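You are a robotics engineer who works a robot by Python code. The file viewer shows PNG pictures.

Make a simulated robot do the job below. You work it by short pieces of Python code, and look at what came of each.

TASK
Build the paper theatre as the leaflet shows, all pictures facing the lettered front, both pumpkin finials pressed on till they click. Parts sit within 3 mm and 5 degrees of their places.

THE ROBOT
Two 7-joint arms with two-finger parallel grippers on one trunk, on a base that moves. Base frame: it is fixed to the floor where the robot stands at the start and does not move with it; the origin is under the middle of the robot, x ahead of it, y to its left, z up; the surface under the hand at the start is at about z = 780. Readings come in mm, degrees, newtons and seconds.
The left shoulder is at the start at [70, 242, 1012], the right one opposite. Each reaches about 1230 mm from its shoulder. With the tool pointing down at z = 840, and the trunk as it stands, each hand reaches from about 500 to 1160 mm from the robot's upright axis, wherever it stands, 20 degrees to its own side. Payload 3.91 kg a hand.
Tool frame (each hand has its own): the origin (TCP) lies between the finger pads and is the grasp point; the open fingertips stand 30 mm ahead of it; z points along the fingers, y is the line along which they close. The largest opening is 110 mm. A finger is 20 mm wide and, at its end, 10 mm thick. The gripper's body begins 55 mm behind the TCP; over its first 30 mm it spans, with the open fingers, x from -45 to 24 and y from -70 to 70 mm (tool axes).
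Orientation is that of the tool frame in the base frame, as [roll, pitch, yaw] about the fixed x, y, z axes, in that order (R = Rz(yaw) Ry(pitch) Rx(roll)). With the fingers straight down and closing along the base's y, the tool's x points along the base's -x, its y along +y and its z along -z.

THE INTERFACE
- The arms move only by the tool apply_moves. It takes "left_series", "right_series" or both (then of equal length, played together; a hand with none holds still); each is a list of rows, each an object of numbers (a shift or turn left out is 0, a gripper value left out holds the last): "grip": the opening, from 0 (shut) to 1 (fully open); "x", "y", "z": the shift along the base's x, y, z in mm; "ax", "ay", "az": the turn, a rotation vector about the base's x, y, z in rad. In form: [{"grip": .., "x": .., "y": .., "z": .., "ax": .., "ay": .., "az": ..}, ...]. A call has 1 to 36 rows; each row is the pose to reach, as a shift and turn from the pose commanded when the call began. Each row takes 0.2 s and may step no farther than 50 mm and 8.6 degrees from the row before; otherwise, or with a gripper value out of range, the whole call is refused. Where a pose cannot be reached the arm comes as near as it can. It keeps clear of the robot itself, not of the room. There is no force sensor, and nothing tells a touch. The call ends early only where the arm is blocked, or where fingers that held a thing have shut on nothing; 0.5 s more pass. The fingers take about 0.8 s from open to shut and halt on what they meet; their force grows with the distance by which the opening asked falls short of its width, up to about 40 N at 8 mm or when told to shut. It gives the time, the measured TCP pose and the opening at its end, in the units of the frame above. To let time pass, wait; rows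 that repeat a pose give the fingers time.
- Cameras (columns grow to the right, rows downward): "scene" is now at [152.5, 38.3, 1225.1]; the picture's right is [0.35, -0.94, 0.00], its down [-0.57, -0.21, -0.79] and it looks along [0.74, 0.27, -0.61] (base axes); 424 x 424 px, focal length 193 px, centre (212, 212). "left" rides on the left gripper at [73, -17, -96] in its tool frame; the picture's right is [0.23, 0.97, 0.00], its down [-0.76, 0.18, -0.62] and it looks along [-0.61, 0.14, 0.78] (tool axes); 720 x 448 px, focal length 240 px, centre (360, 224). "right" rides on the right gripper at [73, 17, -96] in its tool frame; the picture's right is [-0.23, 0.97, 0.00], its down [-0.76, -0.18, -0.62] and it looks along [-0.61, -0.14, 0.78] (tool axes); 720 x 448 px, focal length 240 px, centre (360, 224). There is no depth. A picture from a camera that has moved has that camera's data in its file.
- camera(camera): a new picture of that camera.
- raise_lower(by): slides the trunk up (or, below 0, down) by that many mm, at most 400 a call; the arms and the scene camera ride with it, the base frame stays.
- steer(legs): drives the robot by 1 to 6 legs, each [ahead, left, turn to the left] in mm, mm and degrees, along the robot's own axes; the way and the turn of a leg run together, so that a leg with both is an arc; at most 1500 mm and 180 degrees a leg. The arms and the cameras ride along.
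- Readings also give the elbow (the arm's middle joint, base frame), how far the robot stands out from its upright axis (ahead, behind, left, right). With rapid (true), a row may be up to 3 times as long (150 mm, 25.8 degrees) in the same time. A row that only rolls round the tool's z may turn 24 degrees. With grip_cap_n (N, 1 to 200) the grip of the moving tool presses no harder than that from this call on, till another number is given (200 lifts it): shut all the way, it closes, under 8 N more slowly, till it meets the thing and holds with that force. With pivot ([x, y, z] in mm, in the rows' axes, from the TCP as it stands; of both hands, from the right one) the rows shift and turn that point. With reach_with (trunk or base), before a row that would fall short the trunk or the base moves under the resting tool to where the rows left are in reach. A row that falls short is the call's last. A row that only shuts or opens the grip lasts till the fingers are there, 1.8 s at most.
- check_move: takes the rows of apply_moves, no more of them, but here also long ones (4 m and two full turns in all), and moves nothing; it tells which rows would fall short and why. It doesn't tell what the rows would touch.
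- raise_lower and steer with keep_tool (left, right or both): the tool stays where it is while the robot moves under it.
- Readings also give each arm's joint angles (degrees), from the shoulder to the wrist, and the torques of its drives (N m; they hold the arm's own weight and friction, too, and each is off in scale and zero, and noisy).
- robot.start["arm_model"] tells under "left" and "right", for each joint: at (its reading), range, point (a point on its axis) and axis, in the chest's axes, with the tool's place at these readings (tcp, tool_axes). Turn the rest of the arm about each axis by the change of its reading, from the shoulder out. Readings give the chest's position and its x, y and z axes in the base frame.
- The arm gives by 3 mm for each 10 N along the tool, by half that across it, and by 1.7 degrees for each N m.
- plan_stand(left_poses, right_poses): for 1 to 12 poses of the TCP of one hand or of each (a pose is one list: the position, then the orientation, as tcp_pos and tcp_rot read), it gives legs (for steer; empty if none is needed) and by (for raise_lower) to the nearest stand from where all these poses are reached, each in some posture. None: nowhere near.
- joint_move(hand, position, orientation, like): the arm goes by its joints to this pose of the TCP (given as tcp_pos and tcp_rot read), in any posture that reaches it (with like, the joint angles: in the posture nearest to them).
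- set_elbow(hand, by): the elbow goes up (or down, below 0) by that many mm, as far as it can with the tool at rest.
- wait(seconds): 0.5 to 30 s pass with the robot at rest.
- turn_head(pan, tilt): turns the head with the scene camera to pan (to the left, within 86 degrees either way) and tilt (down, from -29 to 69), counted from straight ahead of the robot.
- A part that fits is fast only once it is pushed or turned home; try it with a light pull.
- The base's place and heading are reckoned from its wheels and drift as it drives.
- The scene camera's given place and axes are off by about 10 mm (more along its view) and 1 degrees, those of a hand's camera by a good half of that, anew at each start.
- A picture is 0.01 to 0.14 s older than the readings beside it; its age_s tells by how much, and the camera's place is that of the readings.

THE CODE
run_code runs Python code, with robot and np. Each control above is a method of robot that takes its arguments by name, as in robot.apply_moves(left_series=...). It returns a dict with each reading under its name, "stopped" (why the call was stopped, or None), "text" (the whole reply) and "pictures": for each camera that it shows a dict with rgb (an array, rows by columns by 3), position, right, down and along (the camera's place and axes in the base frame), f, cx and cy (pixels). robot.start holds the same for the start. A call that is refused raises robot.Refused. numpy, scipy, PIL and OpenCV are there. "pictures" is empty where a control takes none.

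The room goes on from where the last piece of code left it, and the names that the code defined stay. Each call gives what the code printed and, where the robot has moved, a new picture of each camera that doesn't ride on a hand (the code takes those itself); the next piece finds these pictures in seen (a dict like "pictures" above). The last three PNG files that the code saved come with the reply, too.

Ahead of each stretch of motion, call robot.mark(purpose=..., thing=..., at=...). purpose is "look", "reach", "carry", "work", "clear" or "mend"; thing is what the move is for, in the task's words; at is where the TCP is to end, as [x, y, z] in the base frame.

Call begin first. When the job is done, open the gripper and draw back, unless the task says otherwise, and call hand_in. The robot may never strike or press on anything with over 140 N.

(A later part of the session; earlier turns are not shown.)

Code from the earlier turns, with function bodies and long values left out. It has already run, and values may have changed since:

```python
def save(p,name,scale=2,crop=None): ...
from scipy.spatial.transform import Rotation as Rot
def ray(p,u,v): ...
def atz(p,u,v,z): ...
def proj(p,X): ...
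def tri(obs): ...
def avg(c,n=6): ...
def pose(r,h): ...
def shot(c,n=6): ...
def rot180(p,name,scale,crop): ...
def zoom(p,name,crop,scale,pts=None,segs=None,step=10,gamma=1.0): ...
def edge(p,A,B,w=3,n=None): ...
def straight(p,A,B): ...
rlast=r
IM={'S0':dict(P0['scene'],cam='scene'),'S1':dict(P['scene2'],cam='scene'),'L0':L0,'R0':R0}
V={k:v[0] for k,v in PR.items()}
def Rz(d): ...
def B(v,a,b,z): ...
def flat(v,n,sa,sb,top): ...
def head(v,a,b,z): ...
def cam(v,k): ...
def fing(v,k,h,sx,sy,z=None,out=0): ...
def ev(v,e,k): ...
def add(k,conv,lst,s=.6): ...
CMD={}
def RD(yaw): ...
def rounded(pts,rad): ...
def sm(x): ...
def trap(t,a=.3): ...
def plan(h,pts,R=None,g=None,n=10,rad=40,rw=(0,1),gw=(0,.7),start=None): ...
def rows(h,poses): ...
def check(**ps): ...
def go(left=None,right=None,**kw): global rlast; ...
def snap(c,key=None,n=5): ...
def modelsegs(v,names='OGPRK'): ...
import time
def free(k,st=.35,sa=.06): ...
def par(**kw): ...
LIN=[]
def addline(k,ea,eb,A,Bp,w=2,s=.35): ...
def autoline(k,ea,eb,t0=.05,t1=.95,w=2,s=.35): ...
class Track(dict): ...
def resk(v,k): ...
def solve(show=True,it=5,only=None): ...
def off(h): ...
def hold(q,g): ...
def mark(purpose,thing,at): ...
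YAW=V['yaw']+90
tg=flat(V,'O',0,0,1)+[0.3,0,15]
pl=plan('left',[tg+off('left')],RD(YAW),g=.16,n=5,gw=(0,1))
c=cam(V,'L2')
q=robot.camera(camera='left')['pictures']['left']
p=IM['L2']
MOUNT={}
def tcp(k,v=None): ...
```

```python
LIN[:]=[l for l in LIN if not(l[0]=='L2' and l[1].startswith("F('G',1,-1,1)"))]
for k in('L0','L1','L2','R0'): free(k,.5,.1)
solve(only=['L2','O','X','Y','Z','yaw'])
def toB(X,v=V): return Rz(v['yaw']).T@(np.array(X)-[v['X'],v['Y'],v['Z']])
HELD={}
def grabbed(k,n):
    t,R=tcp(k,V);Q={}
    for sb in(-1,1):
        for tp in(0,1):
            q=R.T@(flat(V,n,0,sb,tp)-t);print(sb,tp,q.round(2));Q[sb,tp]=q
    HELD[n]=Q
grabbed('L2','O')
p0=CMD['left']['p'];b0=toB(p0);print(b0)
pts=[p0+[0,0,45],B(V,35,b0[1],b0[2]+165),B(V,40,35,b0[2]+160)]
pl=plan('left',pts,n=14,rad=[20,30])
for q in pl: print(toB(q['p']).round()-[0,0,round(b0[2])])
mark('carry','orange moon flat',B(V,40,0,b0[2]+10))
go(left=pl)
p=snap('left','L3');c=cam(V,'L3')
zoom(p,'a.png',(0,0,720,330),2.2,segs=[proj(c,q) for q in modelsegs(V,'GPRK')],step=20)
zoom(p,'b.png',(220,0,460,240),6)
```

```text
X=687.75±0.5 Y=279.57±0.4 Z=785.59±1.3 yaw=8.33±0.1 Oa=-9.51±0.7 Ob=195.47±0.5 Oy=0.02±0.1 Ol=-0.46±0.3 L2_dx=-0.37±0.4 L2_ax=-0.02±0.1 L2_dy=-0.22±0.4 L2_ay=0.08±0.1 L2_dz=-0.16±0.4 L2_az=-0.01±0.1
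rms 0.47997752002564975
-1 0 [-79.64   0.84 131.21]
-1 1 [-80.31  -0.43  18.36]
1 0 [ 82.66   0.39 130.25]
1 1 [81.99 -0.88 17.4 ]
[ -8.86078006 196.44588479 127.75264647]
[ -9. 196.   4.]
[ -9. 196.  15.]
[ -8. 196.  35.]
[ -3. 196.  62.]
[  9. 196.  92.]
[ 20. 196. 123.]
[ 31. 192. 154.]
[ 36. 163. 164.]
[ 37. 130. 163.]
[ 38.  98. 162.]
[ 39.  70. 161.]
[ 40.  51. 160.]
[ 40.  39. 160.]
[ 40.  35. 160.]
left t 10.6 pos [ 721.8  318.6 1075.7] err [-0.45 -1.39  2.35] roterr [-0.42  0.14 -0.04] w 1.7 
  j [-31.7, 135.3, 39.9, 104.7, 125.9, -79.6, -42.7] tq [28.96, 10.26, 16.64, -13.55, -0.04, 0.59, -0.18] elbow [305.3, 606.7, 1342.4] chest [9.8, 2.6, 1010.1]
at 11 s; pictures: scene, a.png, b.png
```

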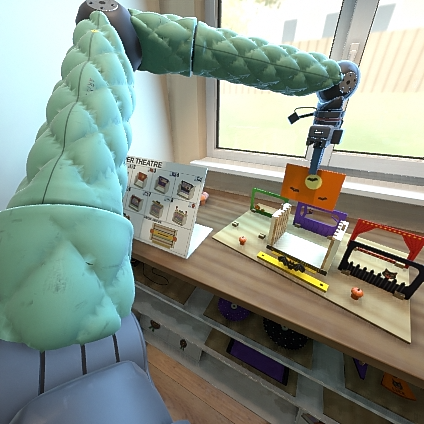

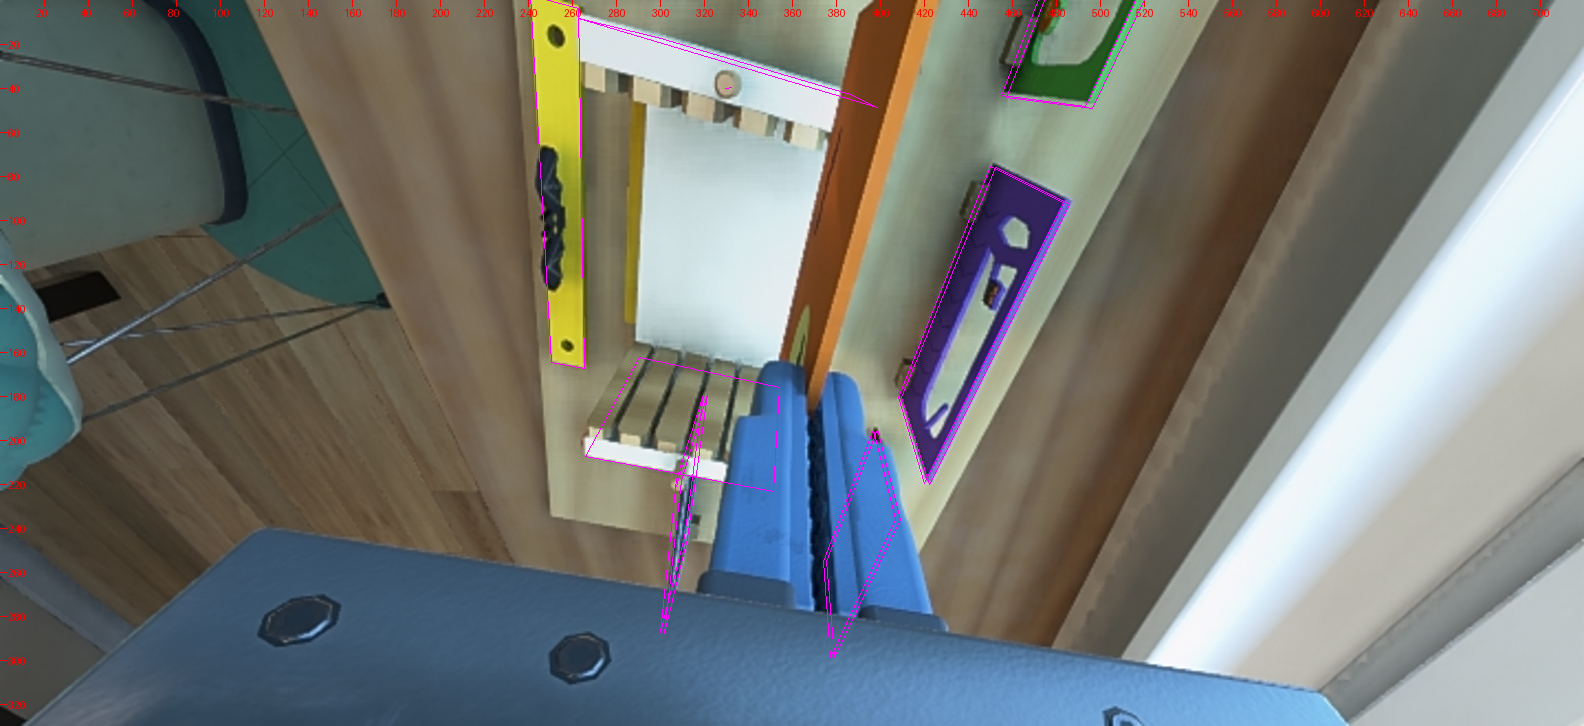

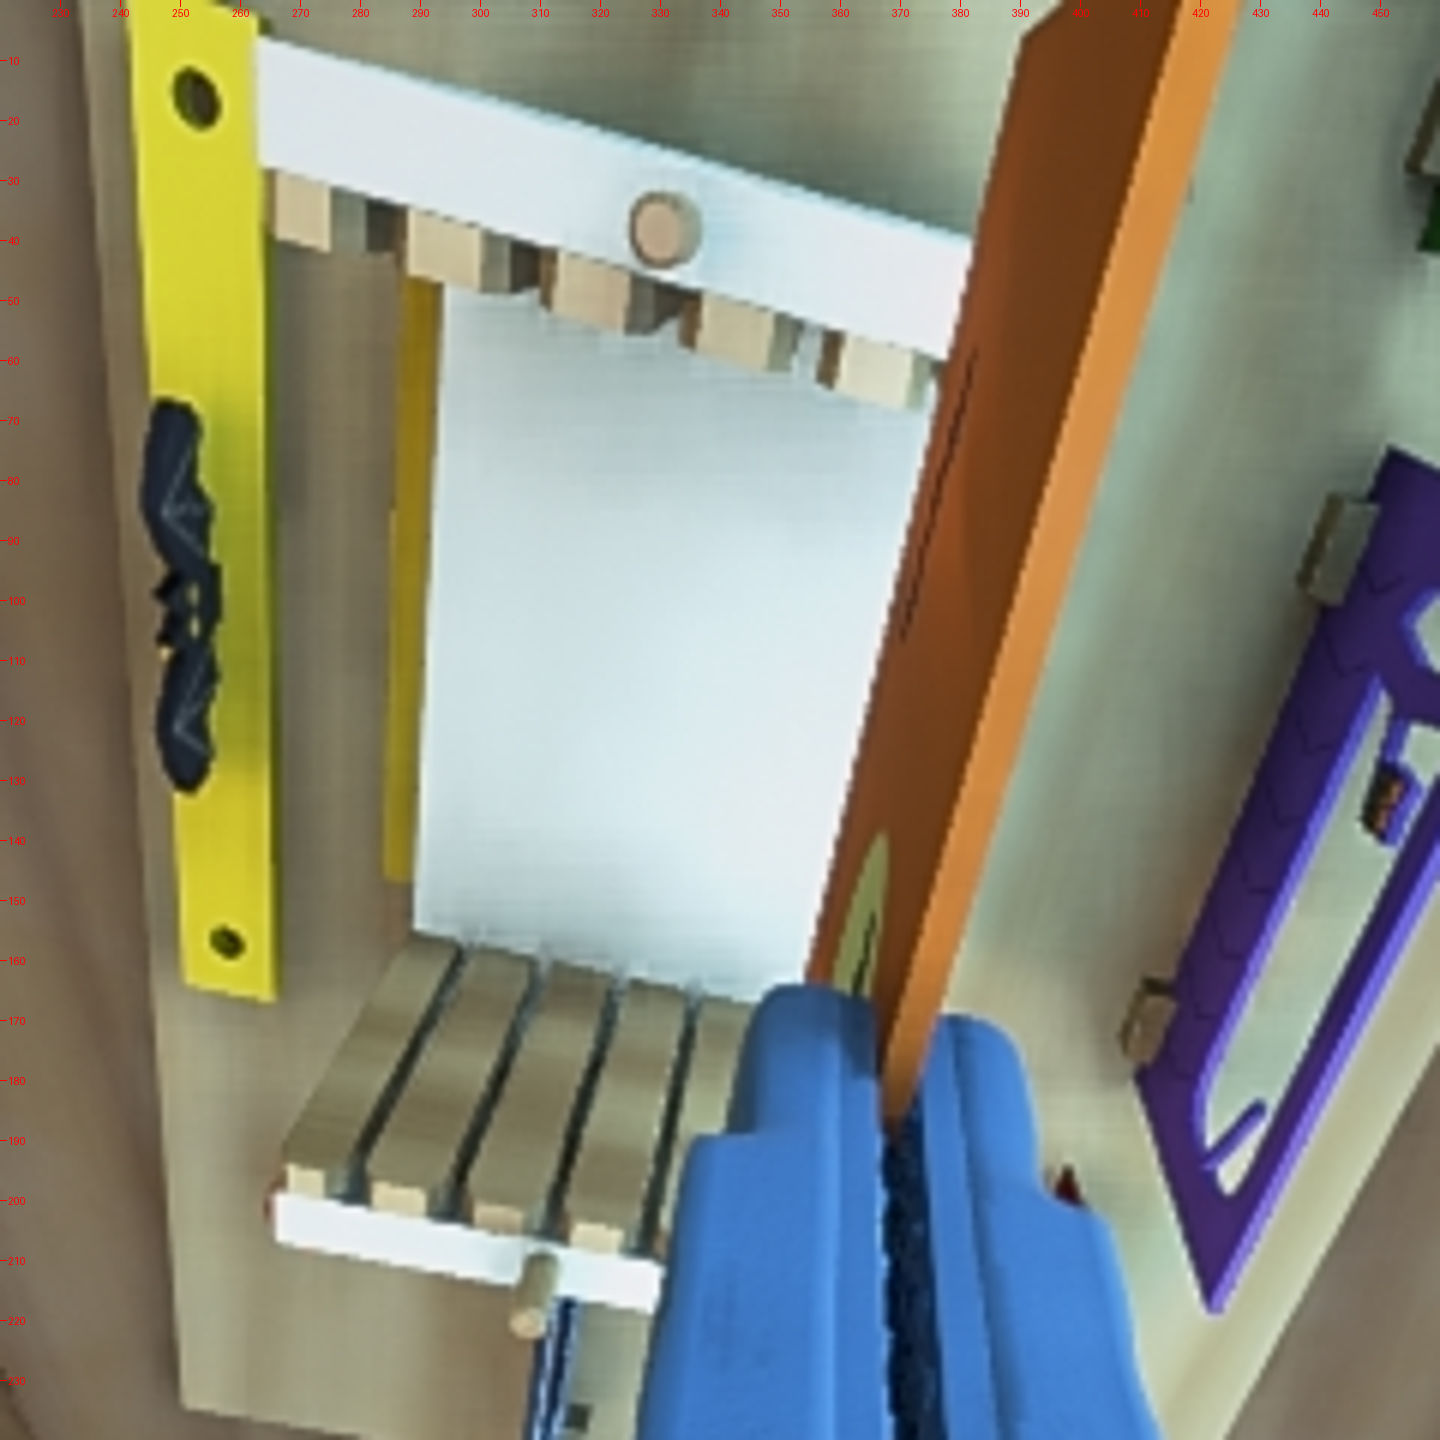

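```python
free('L3',.5,.1)
par(WI=(83,5),RI=(77,5),pit=(20,3),FUN=(5,2),SLW=(2.2,1))
cv=lambda X,Y:(220+X/6,Y/6)
add('L3',cv,[("B(-SD,SW,SH)",255,34),("B(-SD,WI,SH)",259,166),("B(-SD,-SW,SH)",275,1243),("B(-SD,-WI,SH)",273,1190),("B(0,PB,PH)",657,228),("B(0,-PB,PH)",526,1323),
("B(-2*pit-FUN,RI,SH)",331,252),("B(-2*pit+FUN,RI,SH)",407,274),("B(-pit-FUN,RI,SH)",480,292),("B(-pit+FUN,RI,SH)",552,314),("B(-FUN,RI,SH)",627,334),("B(FUN,RI,SH)",696,352),("B(pit-FUN,RI,SH)",768,371),("B(pit+FUN,RI,SH)",835,390),("B(2*pit-FUN,RI,SH)",906,408),
("B(-2*pit-FUN,-RI,SH)",324,1170),("B(-2*pit+FUN,-RI,SH)",372,1180),("B(-pit-FUN,-RI,SH)",426,1189),("B(-pit+FUN,-RI,SH)",474,1201),("B(-FUN,-RI,SH)",524,1209),("B(FUN,-RI,SH)",572,1220),("B(pit-FUN,-RI,SH)",623,1228),
("B(-2*pit,-RI,SF)",466,941),("B(-pit,-RI,SF)",543,957),("B(0,-RI,SF)",618,974),("B(pit,-RI,SF)",693,990),
("H(0,PB,HT)",197,98),("H(0,-PB,HT)",227,942),("H(-HW,-HL,HT)",182,982),("B(ba0,bb0,0)",181,1407),("F('P',-1,1,0)",1389,446),("F('P',-1,-1,0)",1135,1076),("F('P',0,-1,1)",1215,1313)],.45)
autoline('L3',"B(ba0,60,0)","B(ba0,-260,0)",.05,.95,3)
autoline('L3',"B(ba1,100,0)","B(ba1,-200,0)",.05,.95,3)
autoline('L3',"F('P',1,1,1)","F('P',1,-1,1)",.05,.95,2)
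add('L0',lambda X,Y:(340-X/4.5,260-Y/4.5),[("B(-SD,WI,SH)",972,681),("B(-2*pit,-RI,SF)",1182,762),("B(-pit,-RI,SF)",1143,692),("B(0,-RI,SF)",1106,629),("B(pit,-RI,SF)",1073,569),("B(2*pit,-RI,SF)",1041,514)],.8)
solve()
print({k:round(V[k],2) for k in V if k.startswith('L3')})
def inhand(k,u,v,ax,val):
    t,R=tcp(k,V);o,d=ray(cam(V,k),u,v);o=R.T@(o-t);d=R.T@d
    return o+d*(val-o[ax])/d[ax]
print('bottom corner',inhand('L3',*cv(1022,37),2,130.3))
for A,Bp,z in(((390,8),(355,160),130.6),((416,3),(368,172),17.8),((426.5,3),(377,165),17.8)):
    e=edge(IM['L3'],A,Bp,2,6);print([inhand('L3',q[0],q[1],2,z)[:2].round(2) for q in e])
t,R=tcp('L3',V)
for kk,q in HELD['O'].items(): print(kk,toB(t+R@(q*[1,0,1])).round(2))
zoom(IM['L3'],'a.png',(225,55,285,145),14,gamma=.6)
s=snap('scene','S3',8);zoom(s,'b.png',(250,235,340,300),16,gamma=.6)
```

```text
scene_tx=-9.04±2.2 scene_rx=0.04±0.2 scene_ty=-7.11±2.6 scene_ry=-0.63±0.2 scene_tz=15.17±3.6 scene_rz=-0.82±0.1 scene_f=1.03±0.6 left_tx=-2.25±0.4 left_rx=0.03±0.1 left_ty=1.19±0.7 left_ry=-0.13±0.1 left_tz=13.09±1.1 left_rz=-0.21±0.1 left_f=-0.05±0.2 right_tx=-5.80±0.7 right_rx=-0.30±0.2 right_ty=5.52±0.9 right_ry=0.05±0.2 right_tz=12.29±1.5 right_rz=0.45±0.1 right_f=-0.27±0.9 X=687.85±0.4 Y=279.68±0.4 Z=785.24±1.2 yaw=8.37±0.1 ba0=-129.77±0.3 ba1=230.36±0.7 bb0=-281.24±0.5 bb1=280.19±0.4 FW=162.27±0.3 FH=112.83±0.5 FT=3.05±0.2 Fz=0.15±0.4 SD=54.71±0.2 SW=95.22±0.2 SH=132.96±0.5 SF=18.14±0.7 Ha=-105.15±0.3 Hb=-6.37±0.3 Hy=0.09±0.1 HL=103.08±0.3 HW=11.96±0.2 HT=9.30±0.5 PB=88.39±0.2 PH=152.62±0.7 fx=9.78±0.1 fy=0.55±0.2 fz=29.99±1.0 pLa=-90.30±0.4 pLb=170.79±0.6 pRa=-80.74±2.3 pRb=-170.90±1.1 pz=20.27±1.2 Oa=-9.42±0.6 Ob=195.36±0.5 Oy=-0.00±0.1 Ol=-0.47±0.3 Ga=140.47±0.5 Gb=195.15±0.3 Gy=-0.10±0.2 Gl=-0.06±0.3 Pa=150.74±0.5 Pb=-0.05±0.4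 Py=0.39±0.2 Pl=-0.81±0.3 Ra=141.73±0.7 Rb=-195.51±0.5 Ry=0.36±0.3 Rl=0.93±0.4 Ka=-0.86±1.1 Kb=-196.32±0.5 Ky=0.58±0.6 Kl=-0.47±0.4 WI=82.11±0.3 RI=75.15±0.2 pit=20.11±0.1 FUN=4.91±0.1 SLW=2.20±1.0
  out L0 B(-SD,SW,0) [ 1.4 -0.7]
  out L3 F('P',0,-1,1) [-1.2 -0. ]
  out L3 F('P',1,1,1)-F('P',1,-1,1) [0.8 1.4]
  out S0 F('O',-1,-1,0) [1.3 0.5]
rms 0.5895982896843371
{'L3_dx': np.float64(0.1), 'L3_ax': np.float64(-0.08), 'L3_dy': np.float64(-0.39), 'L3_ay': np.float64(-0.0), 'L3_dz': np.float64(0.11), 'L3_az': np.float64(-0.0)}
bottom corner [ 81.97833363  -1.47282249 130.3       ]
[array([81.07, -1.46]), array([64.45, -1.45]), array([45.61, -1.49]), array([24.09, -1.32]), array([-0.74, -1.27]), array([-29.7 ,  -1.29])]
[array([75.06, -1.79]), array([66.28, -1.79]), array([56.2 , -1.78]), array([44.49, -1.75]), array([30.74, -1.77]), array([14.35, -1.81])]
[array([75.82,  1.35]), array([67.43,  1.3 ]), array([57.85,  1.31]), array([46.81,  1.28]), array([33.94,  1.28]), array([18.74,  1.33])]
(-1, 0) [ 39.1  -46.82 161.28]
(-1, 1) [ 39.41 -46.78 274.12]
(1, 0) [ 39.2  115.47 161.24]
(1, 1) [ 39.51 115.51 274.08]
at 11 s; pictures: a.png, b.png
```

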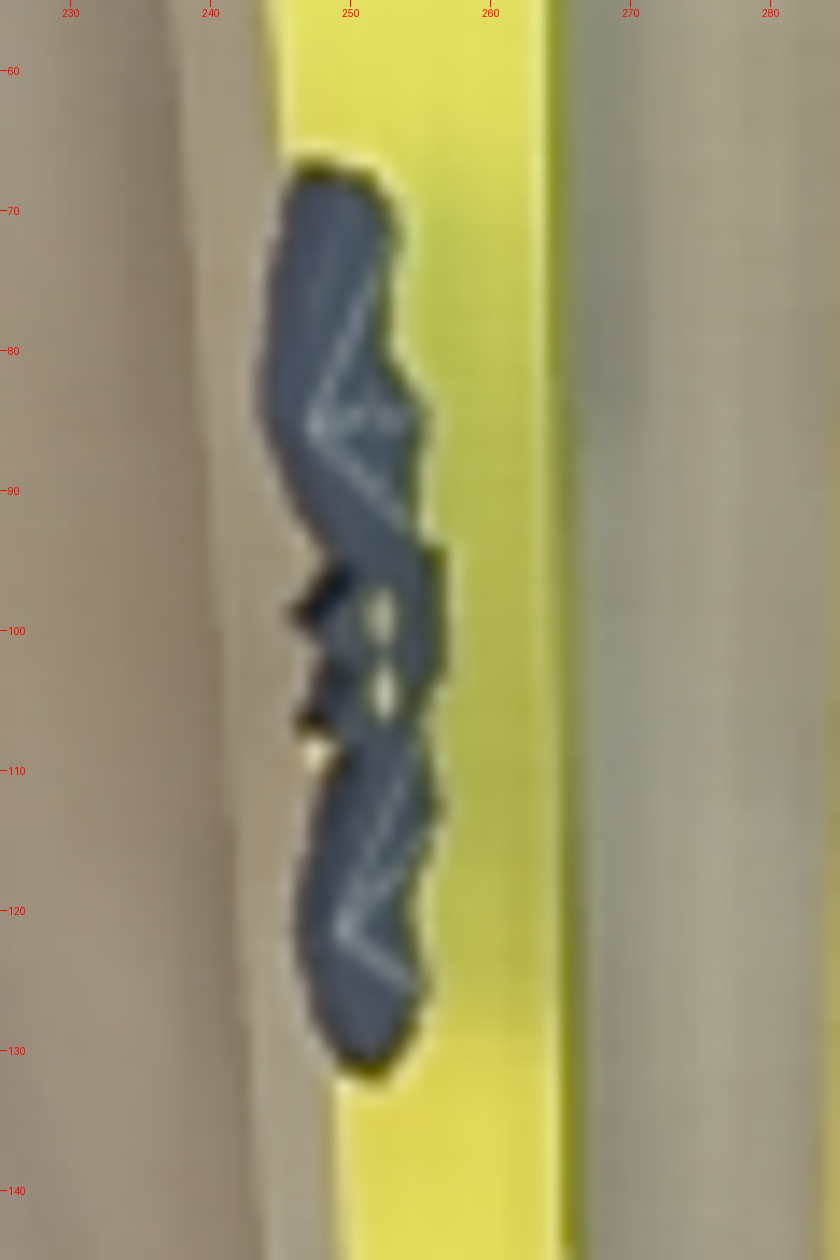

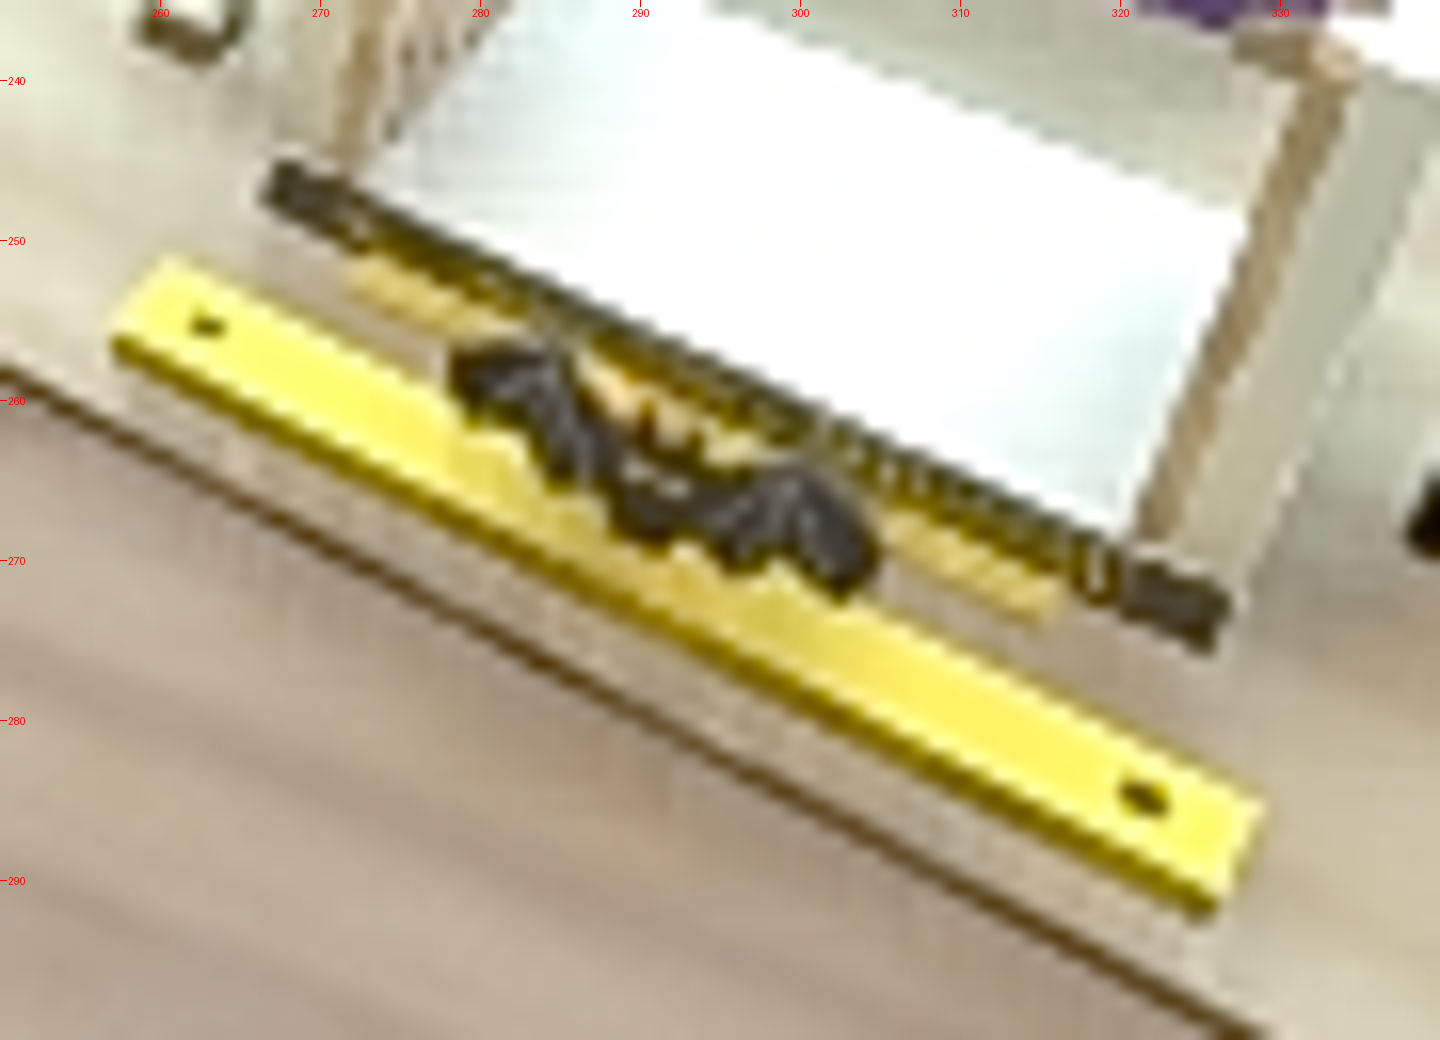

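```python
def dB(a,b,z): return Rz(V['yaw'])@np.array([a,b,z],float)
p0=CMD['left']['p']
pl=plan('left',[p0+dB(1,-34.3,-5),p0+dB(1,-34.3,-25)],n=6,rad=14)
go(left=pl)
p=snap('left','L4');free('L4',.5,.1)
t,R=tcp('L4',V)
for kk,q in HELD['O'].items(): print(kk,toB(t+R@(q*[1,0,1])).round(2))
c=cam(V,'L4')
def stagepts(v):
    out=[]
    for sb in(-1,1):
        for i in range(-2,3):
            for f in(-1,1):
                for w in('RI','WI'): out.append(B(v,i*v['pit']+f*v['FUN'],sb*v[w],v['SH']))
        out+= [B(v,sa*v['SD'],sb*v[w],v['SH']) for sa in(-1,1) for w in('SW','WI')]+[B(v,0,sb*v['PB'],v['PH'])]
    return np.array(out)
zoom(p,'a.png',(230,0,500,260),5.5,pts=proj(c,stagepts(V)))
zoom(p,'b.png',(345,0,425,40),18,pts=proj(c,stagepts(V)),step=5)
q=snap('right');rot180(q,'c.png',4,(370,0,720,250))
```

```text
left t 12.2 pos [ 726.4  284.4 1050.3] err [-1.83 -1.81  1.95] roterr [-0.42  0.14 -0.14] w 1.7 
  j [-36.6, 136.0, 44.3, 105.7, 123.7, -78.4, -38.5] tq [28.19, 10.83, 17.14, -12.11, -0.3, 0.61, -0.34] elbow [335.9, 599.2, 1325.4] chest [9.9, 2.6, 1010.6]
(-1, 0) [ 38.96 -80.76 135.27]
(-1, 1) [ 39.18 -80.81 248.12]
(1, 0) [ 39.33  81.55 135.32]
(1, 1) [ 39.55  81.51 248.18]
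at 12 s; pictures: scene, a.png, b.png, c.png
```

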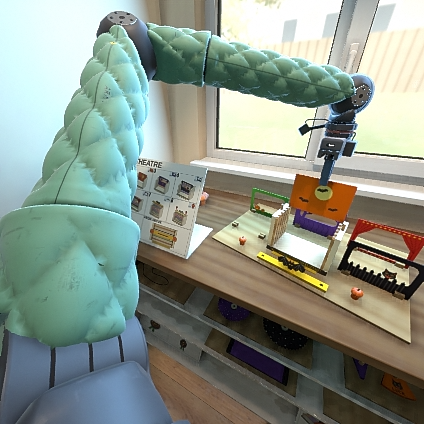

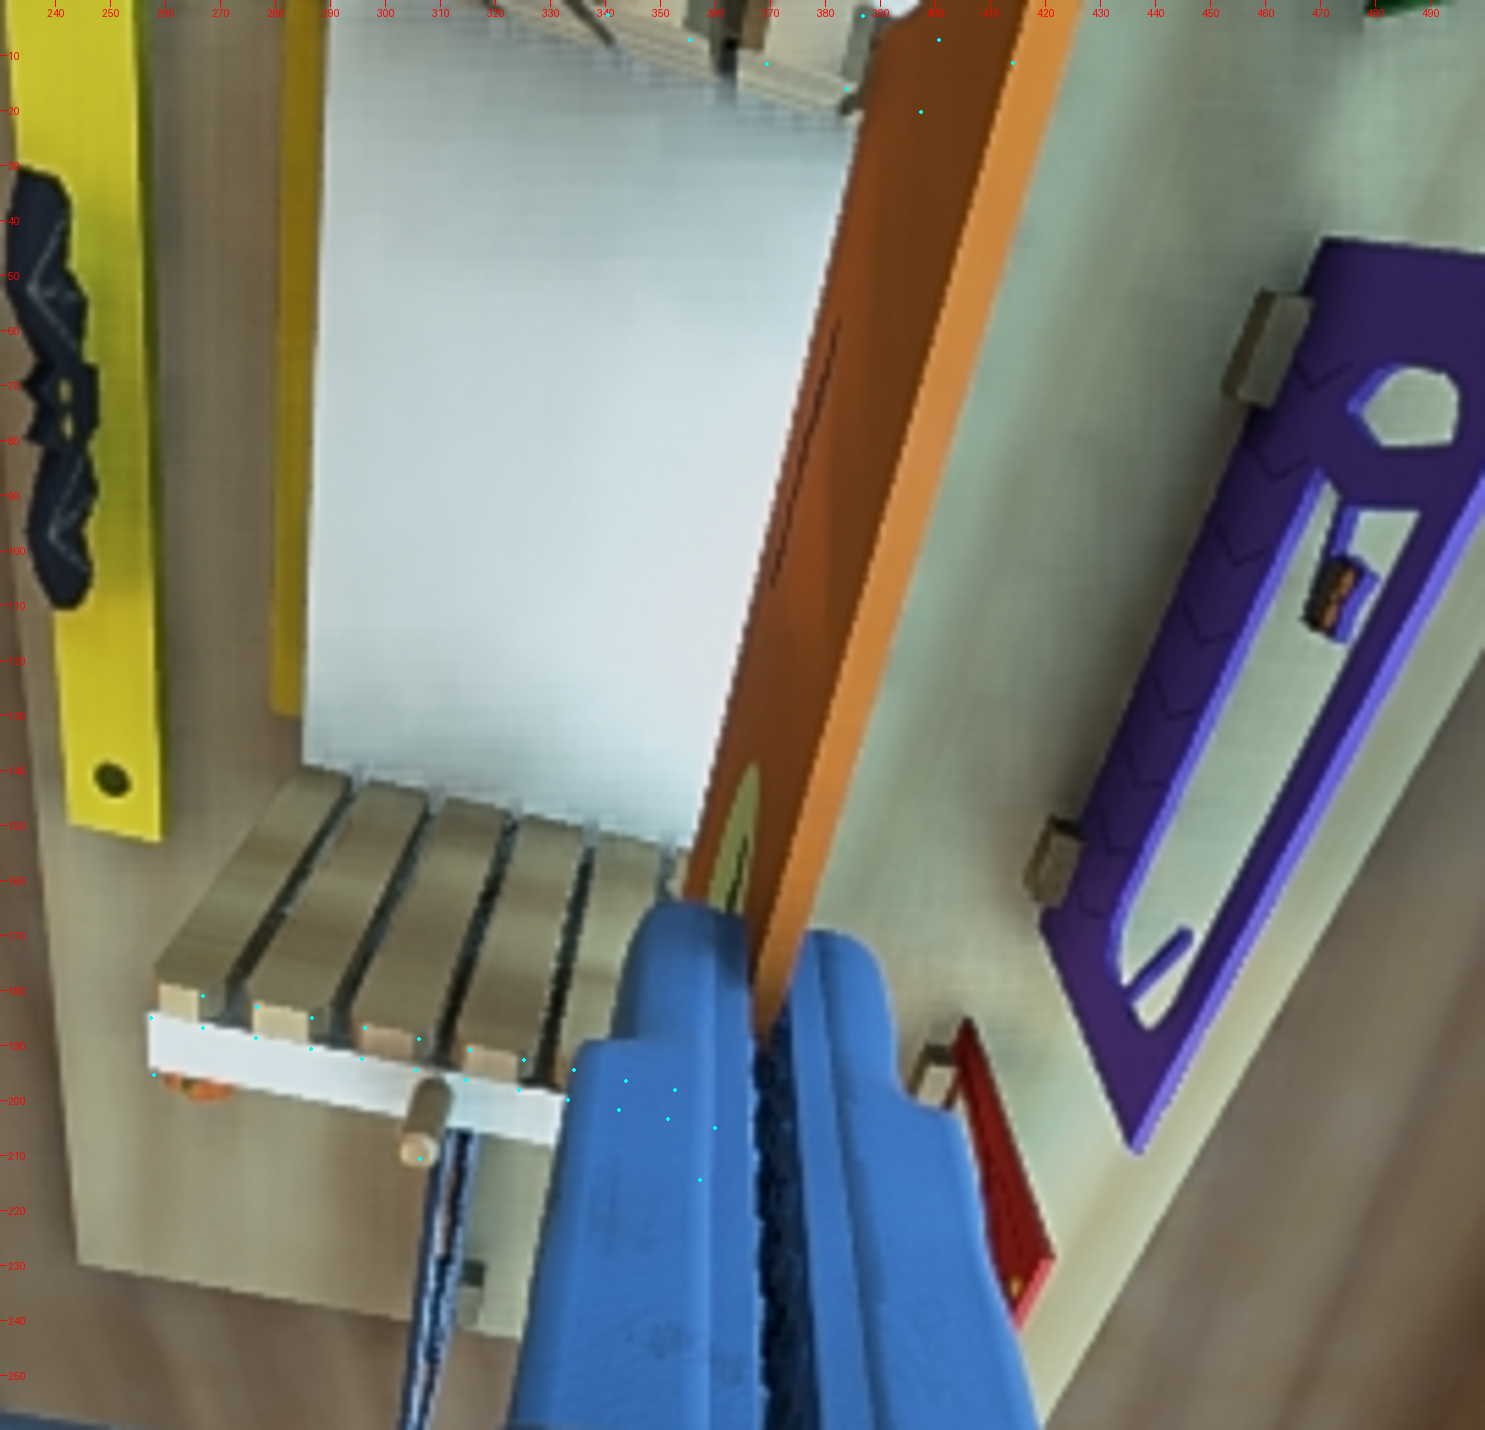

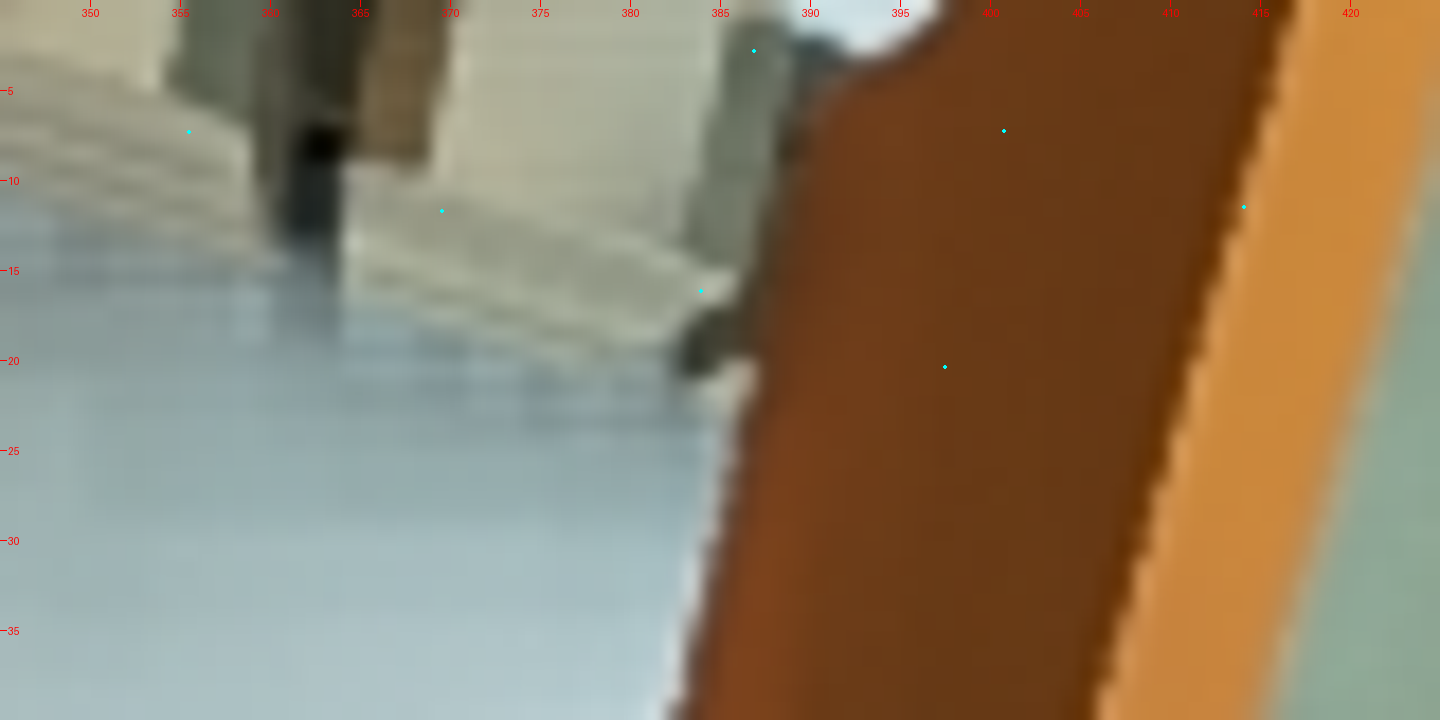

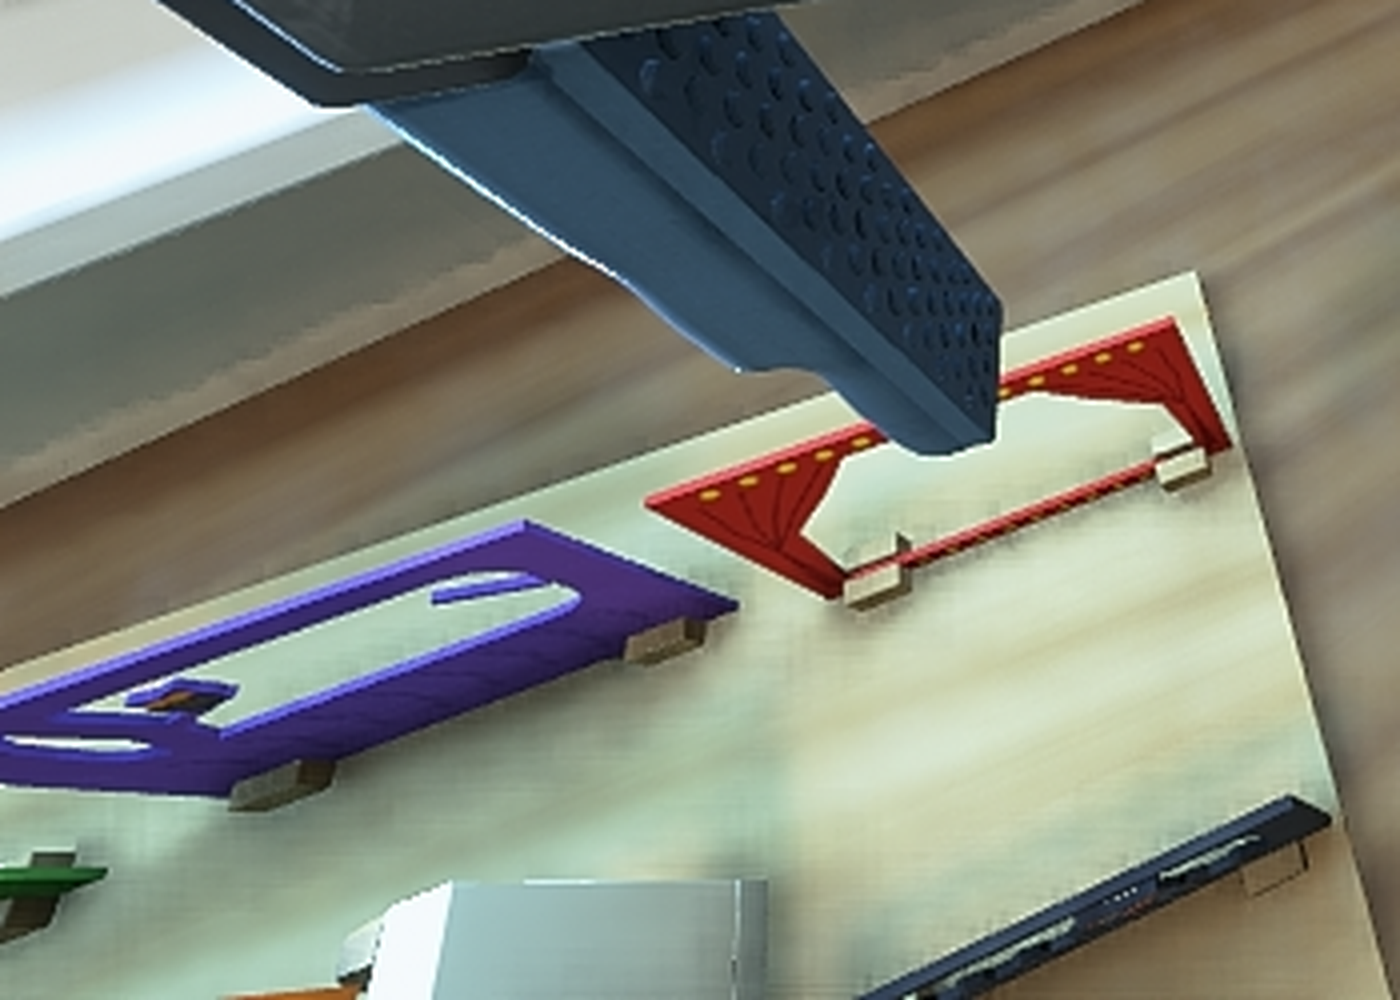

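```python
for k in('L0','L1','L2','L3','L4','R0'): free(k,.8,.1)
cv=lambda X,Y:(230+X/5.5,Y/5.5)
add('L4',cv,[("B(-SD,-SW,SH)",148,1069),("B(-SD,-WI,SH)",147,1011),("B(0,-PB,PH)",417,1152),("H(0,-PB,HT)",112,779),("H(-HW,-HL,HT)",68,822),("B(ba0,bb0,0)",78,1264),("F('P',-1,1,0)",1324,238),("F('P',-1,-1,0)",1038,924),("F('P',0,-1,1)",1135,1154),("F('R',-1,1,0)",962,1016),("F('R',1,1,1)",1056,1258),
("B(-2*pit-FUN,-RI,SH)",198,991),("B(-2*pit+FUN,-RI,SH)",254,1001),("B(-pit-FUN,-RI,SH)",309,1012),("B(-pit+FUN,-RI,SH)",362,1023),("B(-FUN,-RI,SH)",416,1033),("B(FUN,-RI,SH)",467,1044),("B(pit-FUN,-RI,SH)",521,1054),
("B(-2*pit,-RI,SF)",358,778),("B(-pit,-RI,SF)",437,795),("B(0,-RI,SF)",515,812),("B(pit,-RI,SF)",592,829),("B(2*pit,-RI,SF)",669,846)],.45)
add('L4',lambda X,Y:(345+X/18,Y/18),[("B(pit-FUN,RI,SH)",163,93),("B(pit+FUN,RI,SH)",430,173),("B(2*pit-FUN,RI,SH)",683,253),("B(2*pit-FUN,WI,SH)",730,12)],.4)
autoline('L4',"B(ba0,40,0)","B(ba0,-260,0)",.3,.95,3)
autoline('L4',"B(ba1,60,0)","B(ba1,-200,0)",.05,.95,3)
solve(only=['L','X','Y','Z','yaw','W','F','RI','S','pit'])
t,R=tcp('L4',V)
cb=inhand('L4',390.4,6.0,2,130.3);print(cb,toB(t+R@cb))
print('wall edge',toB(atz(cam(V,'L4'),390,2.1,V['Z']+V['SH'])))
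for kk,q in HELD['O'].items(): print(kk,toB(t+R@(q*[1,0,1])).round(2))
for k in('L1','L2','L3','L4'):
    cm=IM[k]['cmd']['left']
    f=lambda q:((Rz(V['yaw']).T@(q[0]-cm['p'])).round(1),(Rot.from_matrix(q[1])*cm['R'].inv()).as_rotvec(degrees=True).round(2))
    print(k,'reading',*f(pose(IM[k]['r'],'left')),'cam',*f(tcp(k)),'vis',*f(tcp(k,V)))
```

```text
X=687.69±0.4 Y=279.55±0.4 Z=785.03±1.3 yaw=8.36±0.1 FW=162.27±0.3 FH=112.92±0.5 FT=3.05±0.2 Fz=0.24±0.4 SD=54.76±0.2 SW=95.18±0.2 SH=133.12±0.5 SF=18.56±0.7 L0_dx=-1.08±0.5 L0_ax=-0.00±0.1 L0_dy=0.15±0.5 L0_ay=0.05±0.1 L0_dz=0.24±0.5 L0_az=-0.02±0.1 L1_dx=0.13±0.5 L1_ax=0.03±0.1 L1_dy=-0.22±0.5 L1_ay=-0.05±0.1 L1_dz=-0.13±0.4 L1_az=0.02±0.1 S0_dx=-0.01±0.3 S0_ax=-0.01±0.1 S0_dy=0.01±0.3 S0_ay=-0.00±0.1 S0_dz=0.02±0.3 S0_az=0.01±0.1 S1_dx=0.02±0.3 S1_ax=0.01±0.1 S1_dy=0.01±0.3 S1_ay=0.01±0.1 S1_dz=-0.02±0.3 S1_az=-0.00±0.1 L2_dx=-0.66±0.5 L2_ax=0.01±0.1 L2_dy=0.02±0.5 L2_ay=0.05±0.1 L2_dz=-0.38±0.5 L2_az=0.00±0.1 L3_dx=-0.18±0.5 L3_ax=-0.04±0.1 L3_dy=-0.49±0.5 L3_ay=-0.01±0.1 L3_dz=0.18±0.5 L3_az=-0.01±0.1 WI=82.05±0.2 RI=75.13±0.2 pit=20.08±0.1 FUN=4.98±0.1 SLW=2.20±1.0 L4_dx=0.70±0.5 L4_ax=-0.06±0.1 L4_dy=-0.47±0.5 L4_ay=0.01±0.1 L4_dz=0.06±0.5 L4_az=0.01±0.1
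  out L0 B(-SD,SW,0) [ 1.4 -0.8]
  out L3 F('P',0,-1,1) [-1.1  0. ]
  out L3 F('P',1,1,1)-F('P',1,-1,1) [1.  1.5]
  out S0 F('O',-1,-1,0) [1.3 0.5]
rms 0.5794643838751412
[ 81.84260711  -1.32765824 130.3       ] [ 38.72311551  80.06109329 135.52895551]
wall edge [ 38.05125033  82.02868015 133.11672744]
(-1, 0) [ 39.73 -81.44 135.68]
(-1, 1) [ 39.98 -81.37 248.54]
(1, 0) [ 40.05  80.87 135.57]
(1, 1) [ 40.3   80.94 248.43]
L1 reading [-1.3 -0.9  0.2] [-0.01  0.1   0.05] cam [-1.2 -1.7  1.7] [0.   0.14 0.03] vis [-1.  -1.9  1.5] [0.03 0.1  0.05]
L2 reading [-1.2 -2.7  1.9] [-0.44  0.24 -0.14] cam [-0.3 -1.5  3.1] [-0.34  0.06 -0.13] vis [-1.  -1.4  2.7] [-0.33  0.11 -0.13]
L3 reading [-0.6 -1.3  2.4] [-0.42  0.14 -0.04] cam [-0.4 -0.7  3.7] [-0.3   0.11 -0.01] vis [-0.7 -1.2  3.9] [-0.33  0.09 -0.02]
L4 reading [-2.1 -1.5  2. ] [-0.42  0.14 -0.14] cam [-1.5 -1.   2.9] [-0.33  0.06 -0.1 ] vis [-0.9 -1.6  3.1] [-0.39  0.07 -0.1 ]
at 12 s; pictures: none, as the robot has not moved
```

```python
def path(h,ds,g=None,R=None):
    c=CMD[h];return [dict(p=c['p']+dB(*d),R=R if R is not None else c['R'],g=c['g'] if g is None else g) for d in ds]
go(left=path('left',[(.2,.7,-.7),(.2,.7,-3),(.2,.7,-8),(.2,.7,-13)]))
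p=snap('left','L5');free('L5',.8,.1);c=cam(V,'L5')
zoom(p,'a.png',(230,0,500,260),5.5,pts=proj(c,stagepts(V)))
zoom(p,'b.png',(345,0,425,40),18,pts=proj(c,stagepts(V)),step=5)
s=snap('scene');zoom(s,'c.png',(250,150,370,290),9)
```

```text
left t 13.6 pos [ 727.4  286.4 1036.9] err [-0.93 -0.53  1.55] roterr [-0.42  0.14 -0.14] w 1.7 
  j [-37.1, 135.8, 43.8, 106.3, 122.9, -77.4, -38.2] tq [29.3, 10.68, 16.98, -12.18, -0.13, 0.51, -0.28] elbow [336.0, 602.8, 1321.0] chest [10.0, 2.6, 1010.6]
at 14 s; pictures: scene, a.png, b.png, c.png
```

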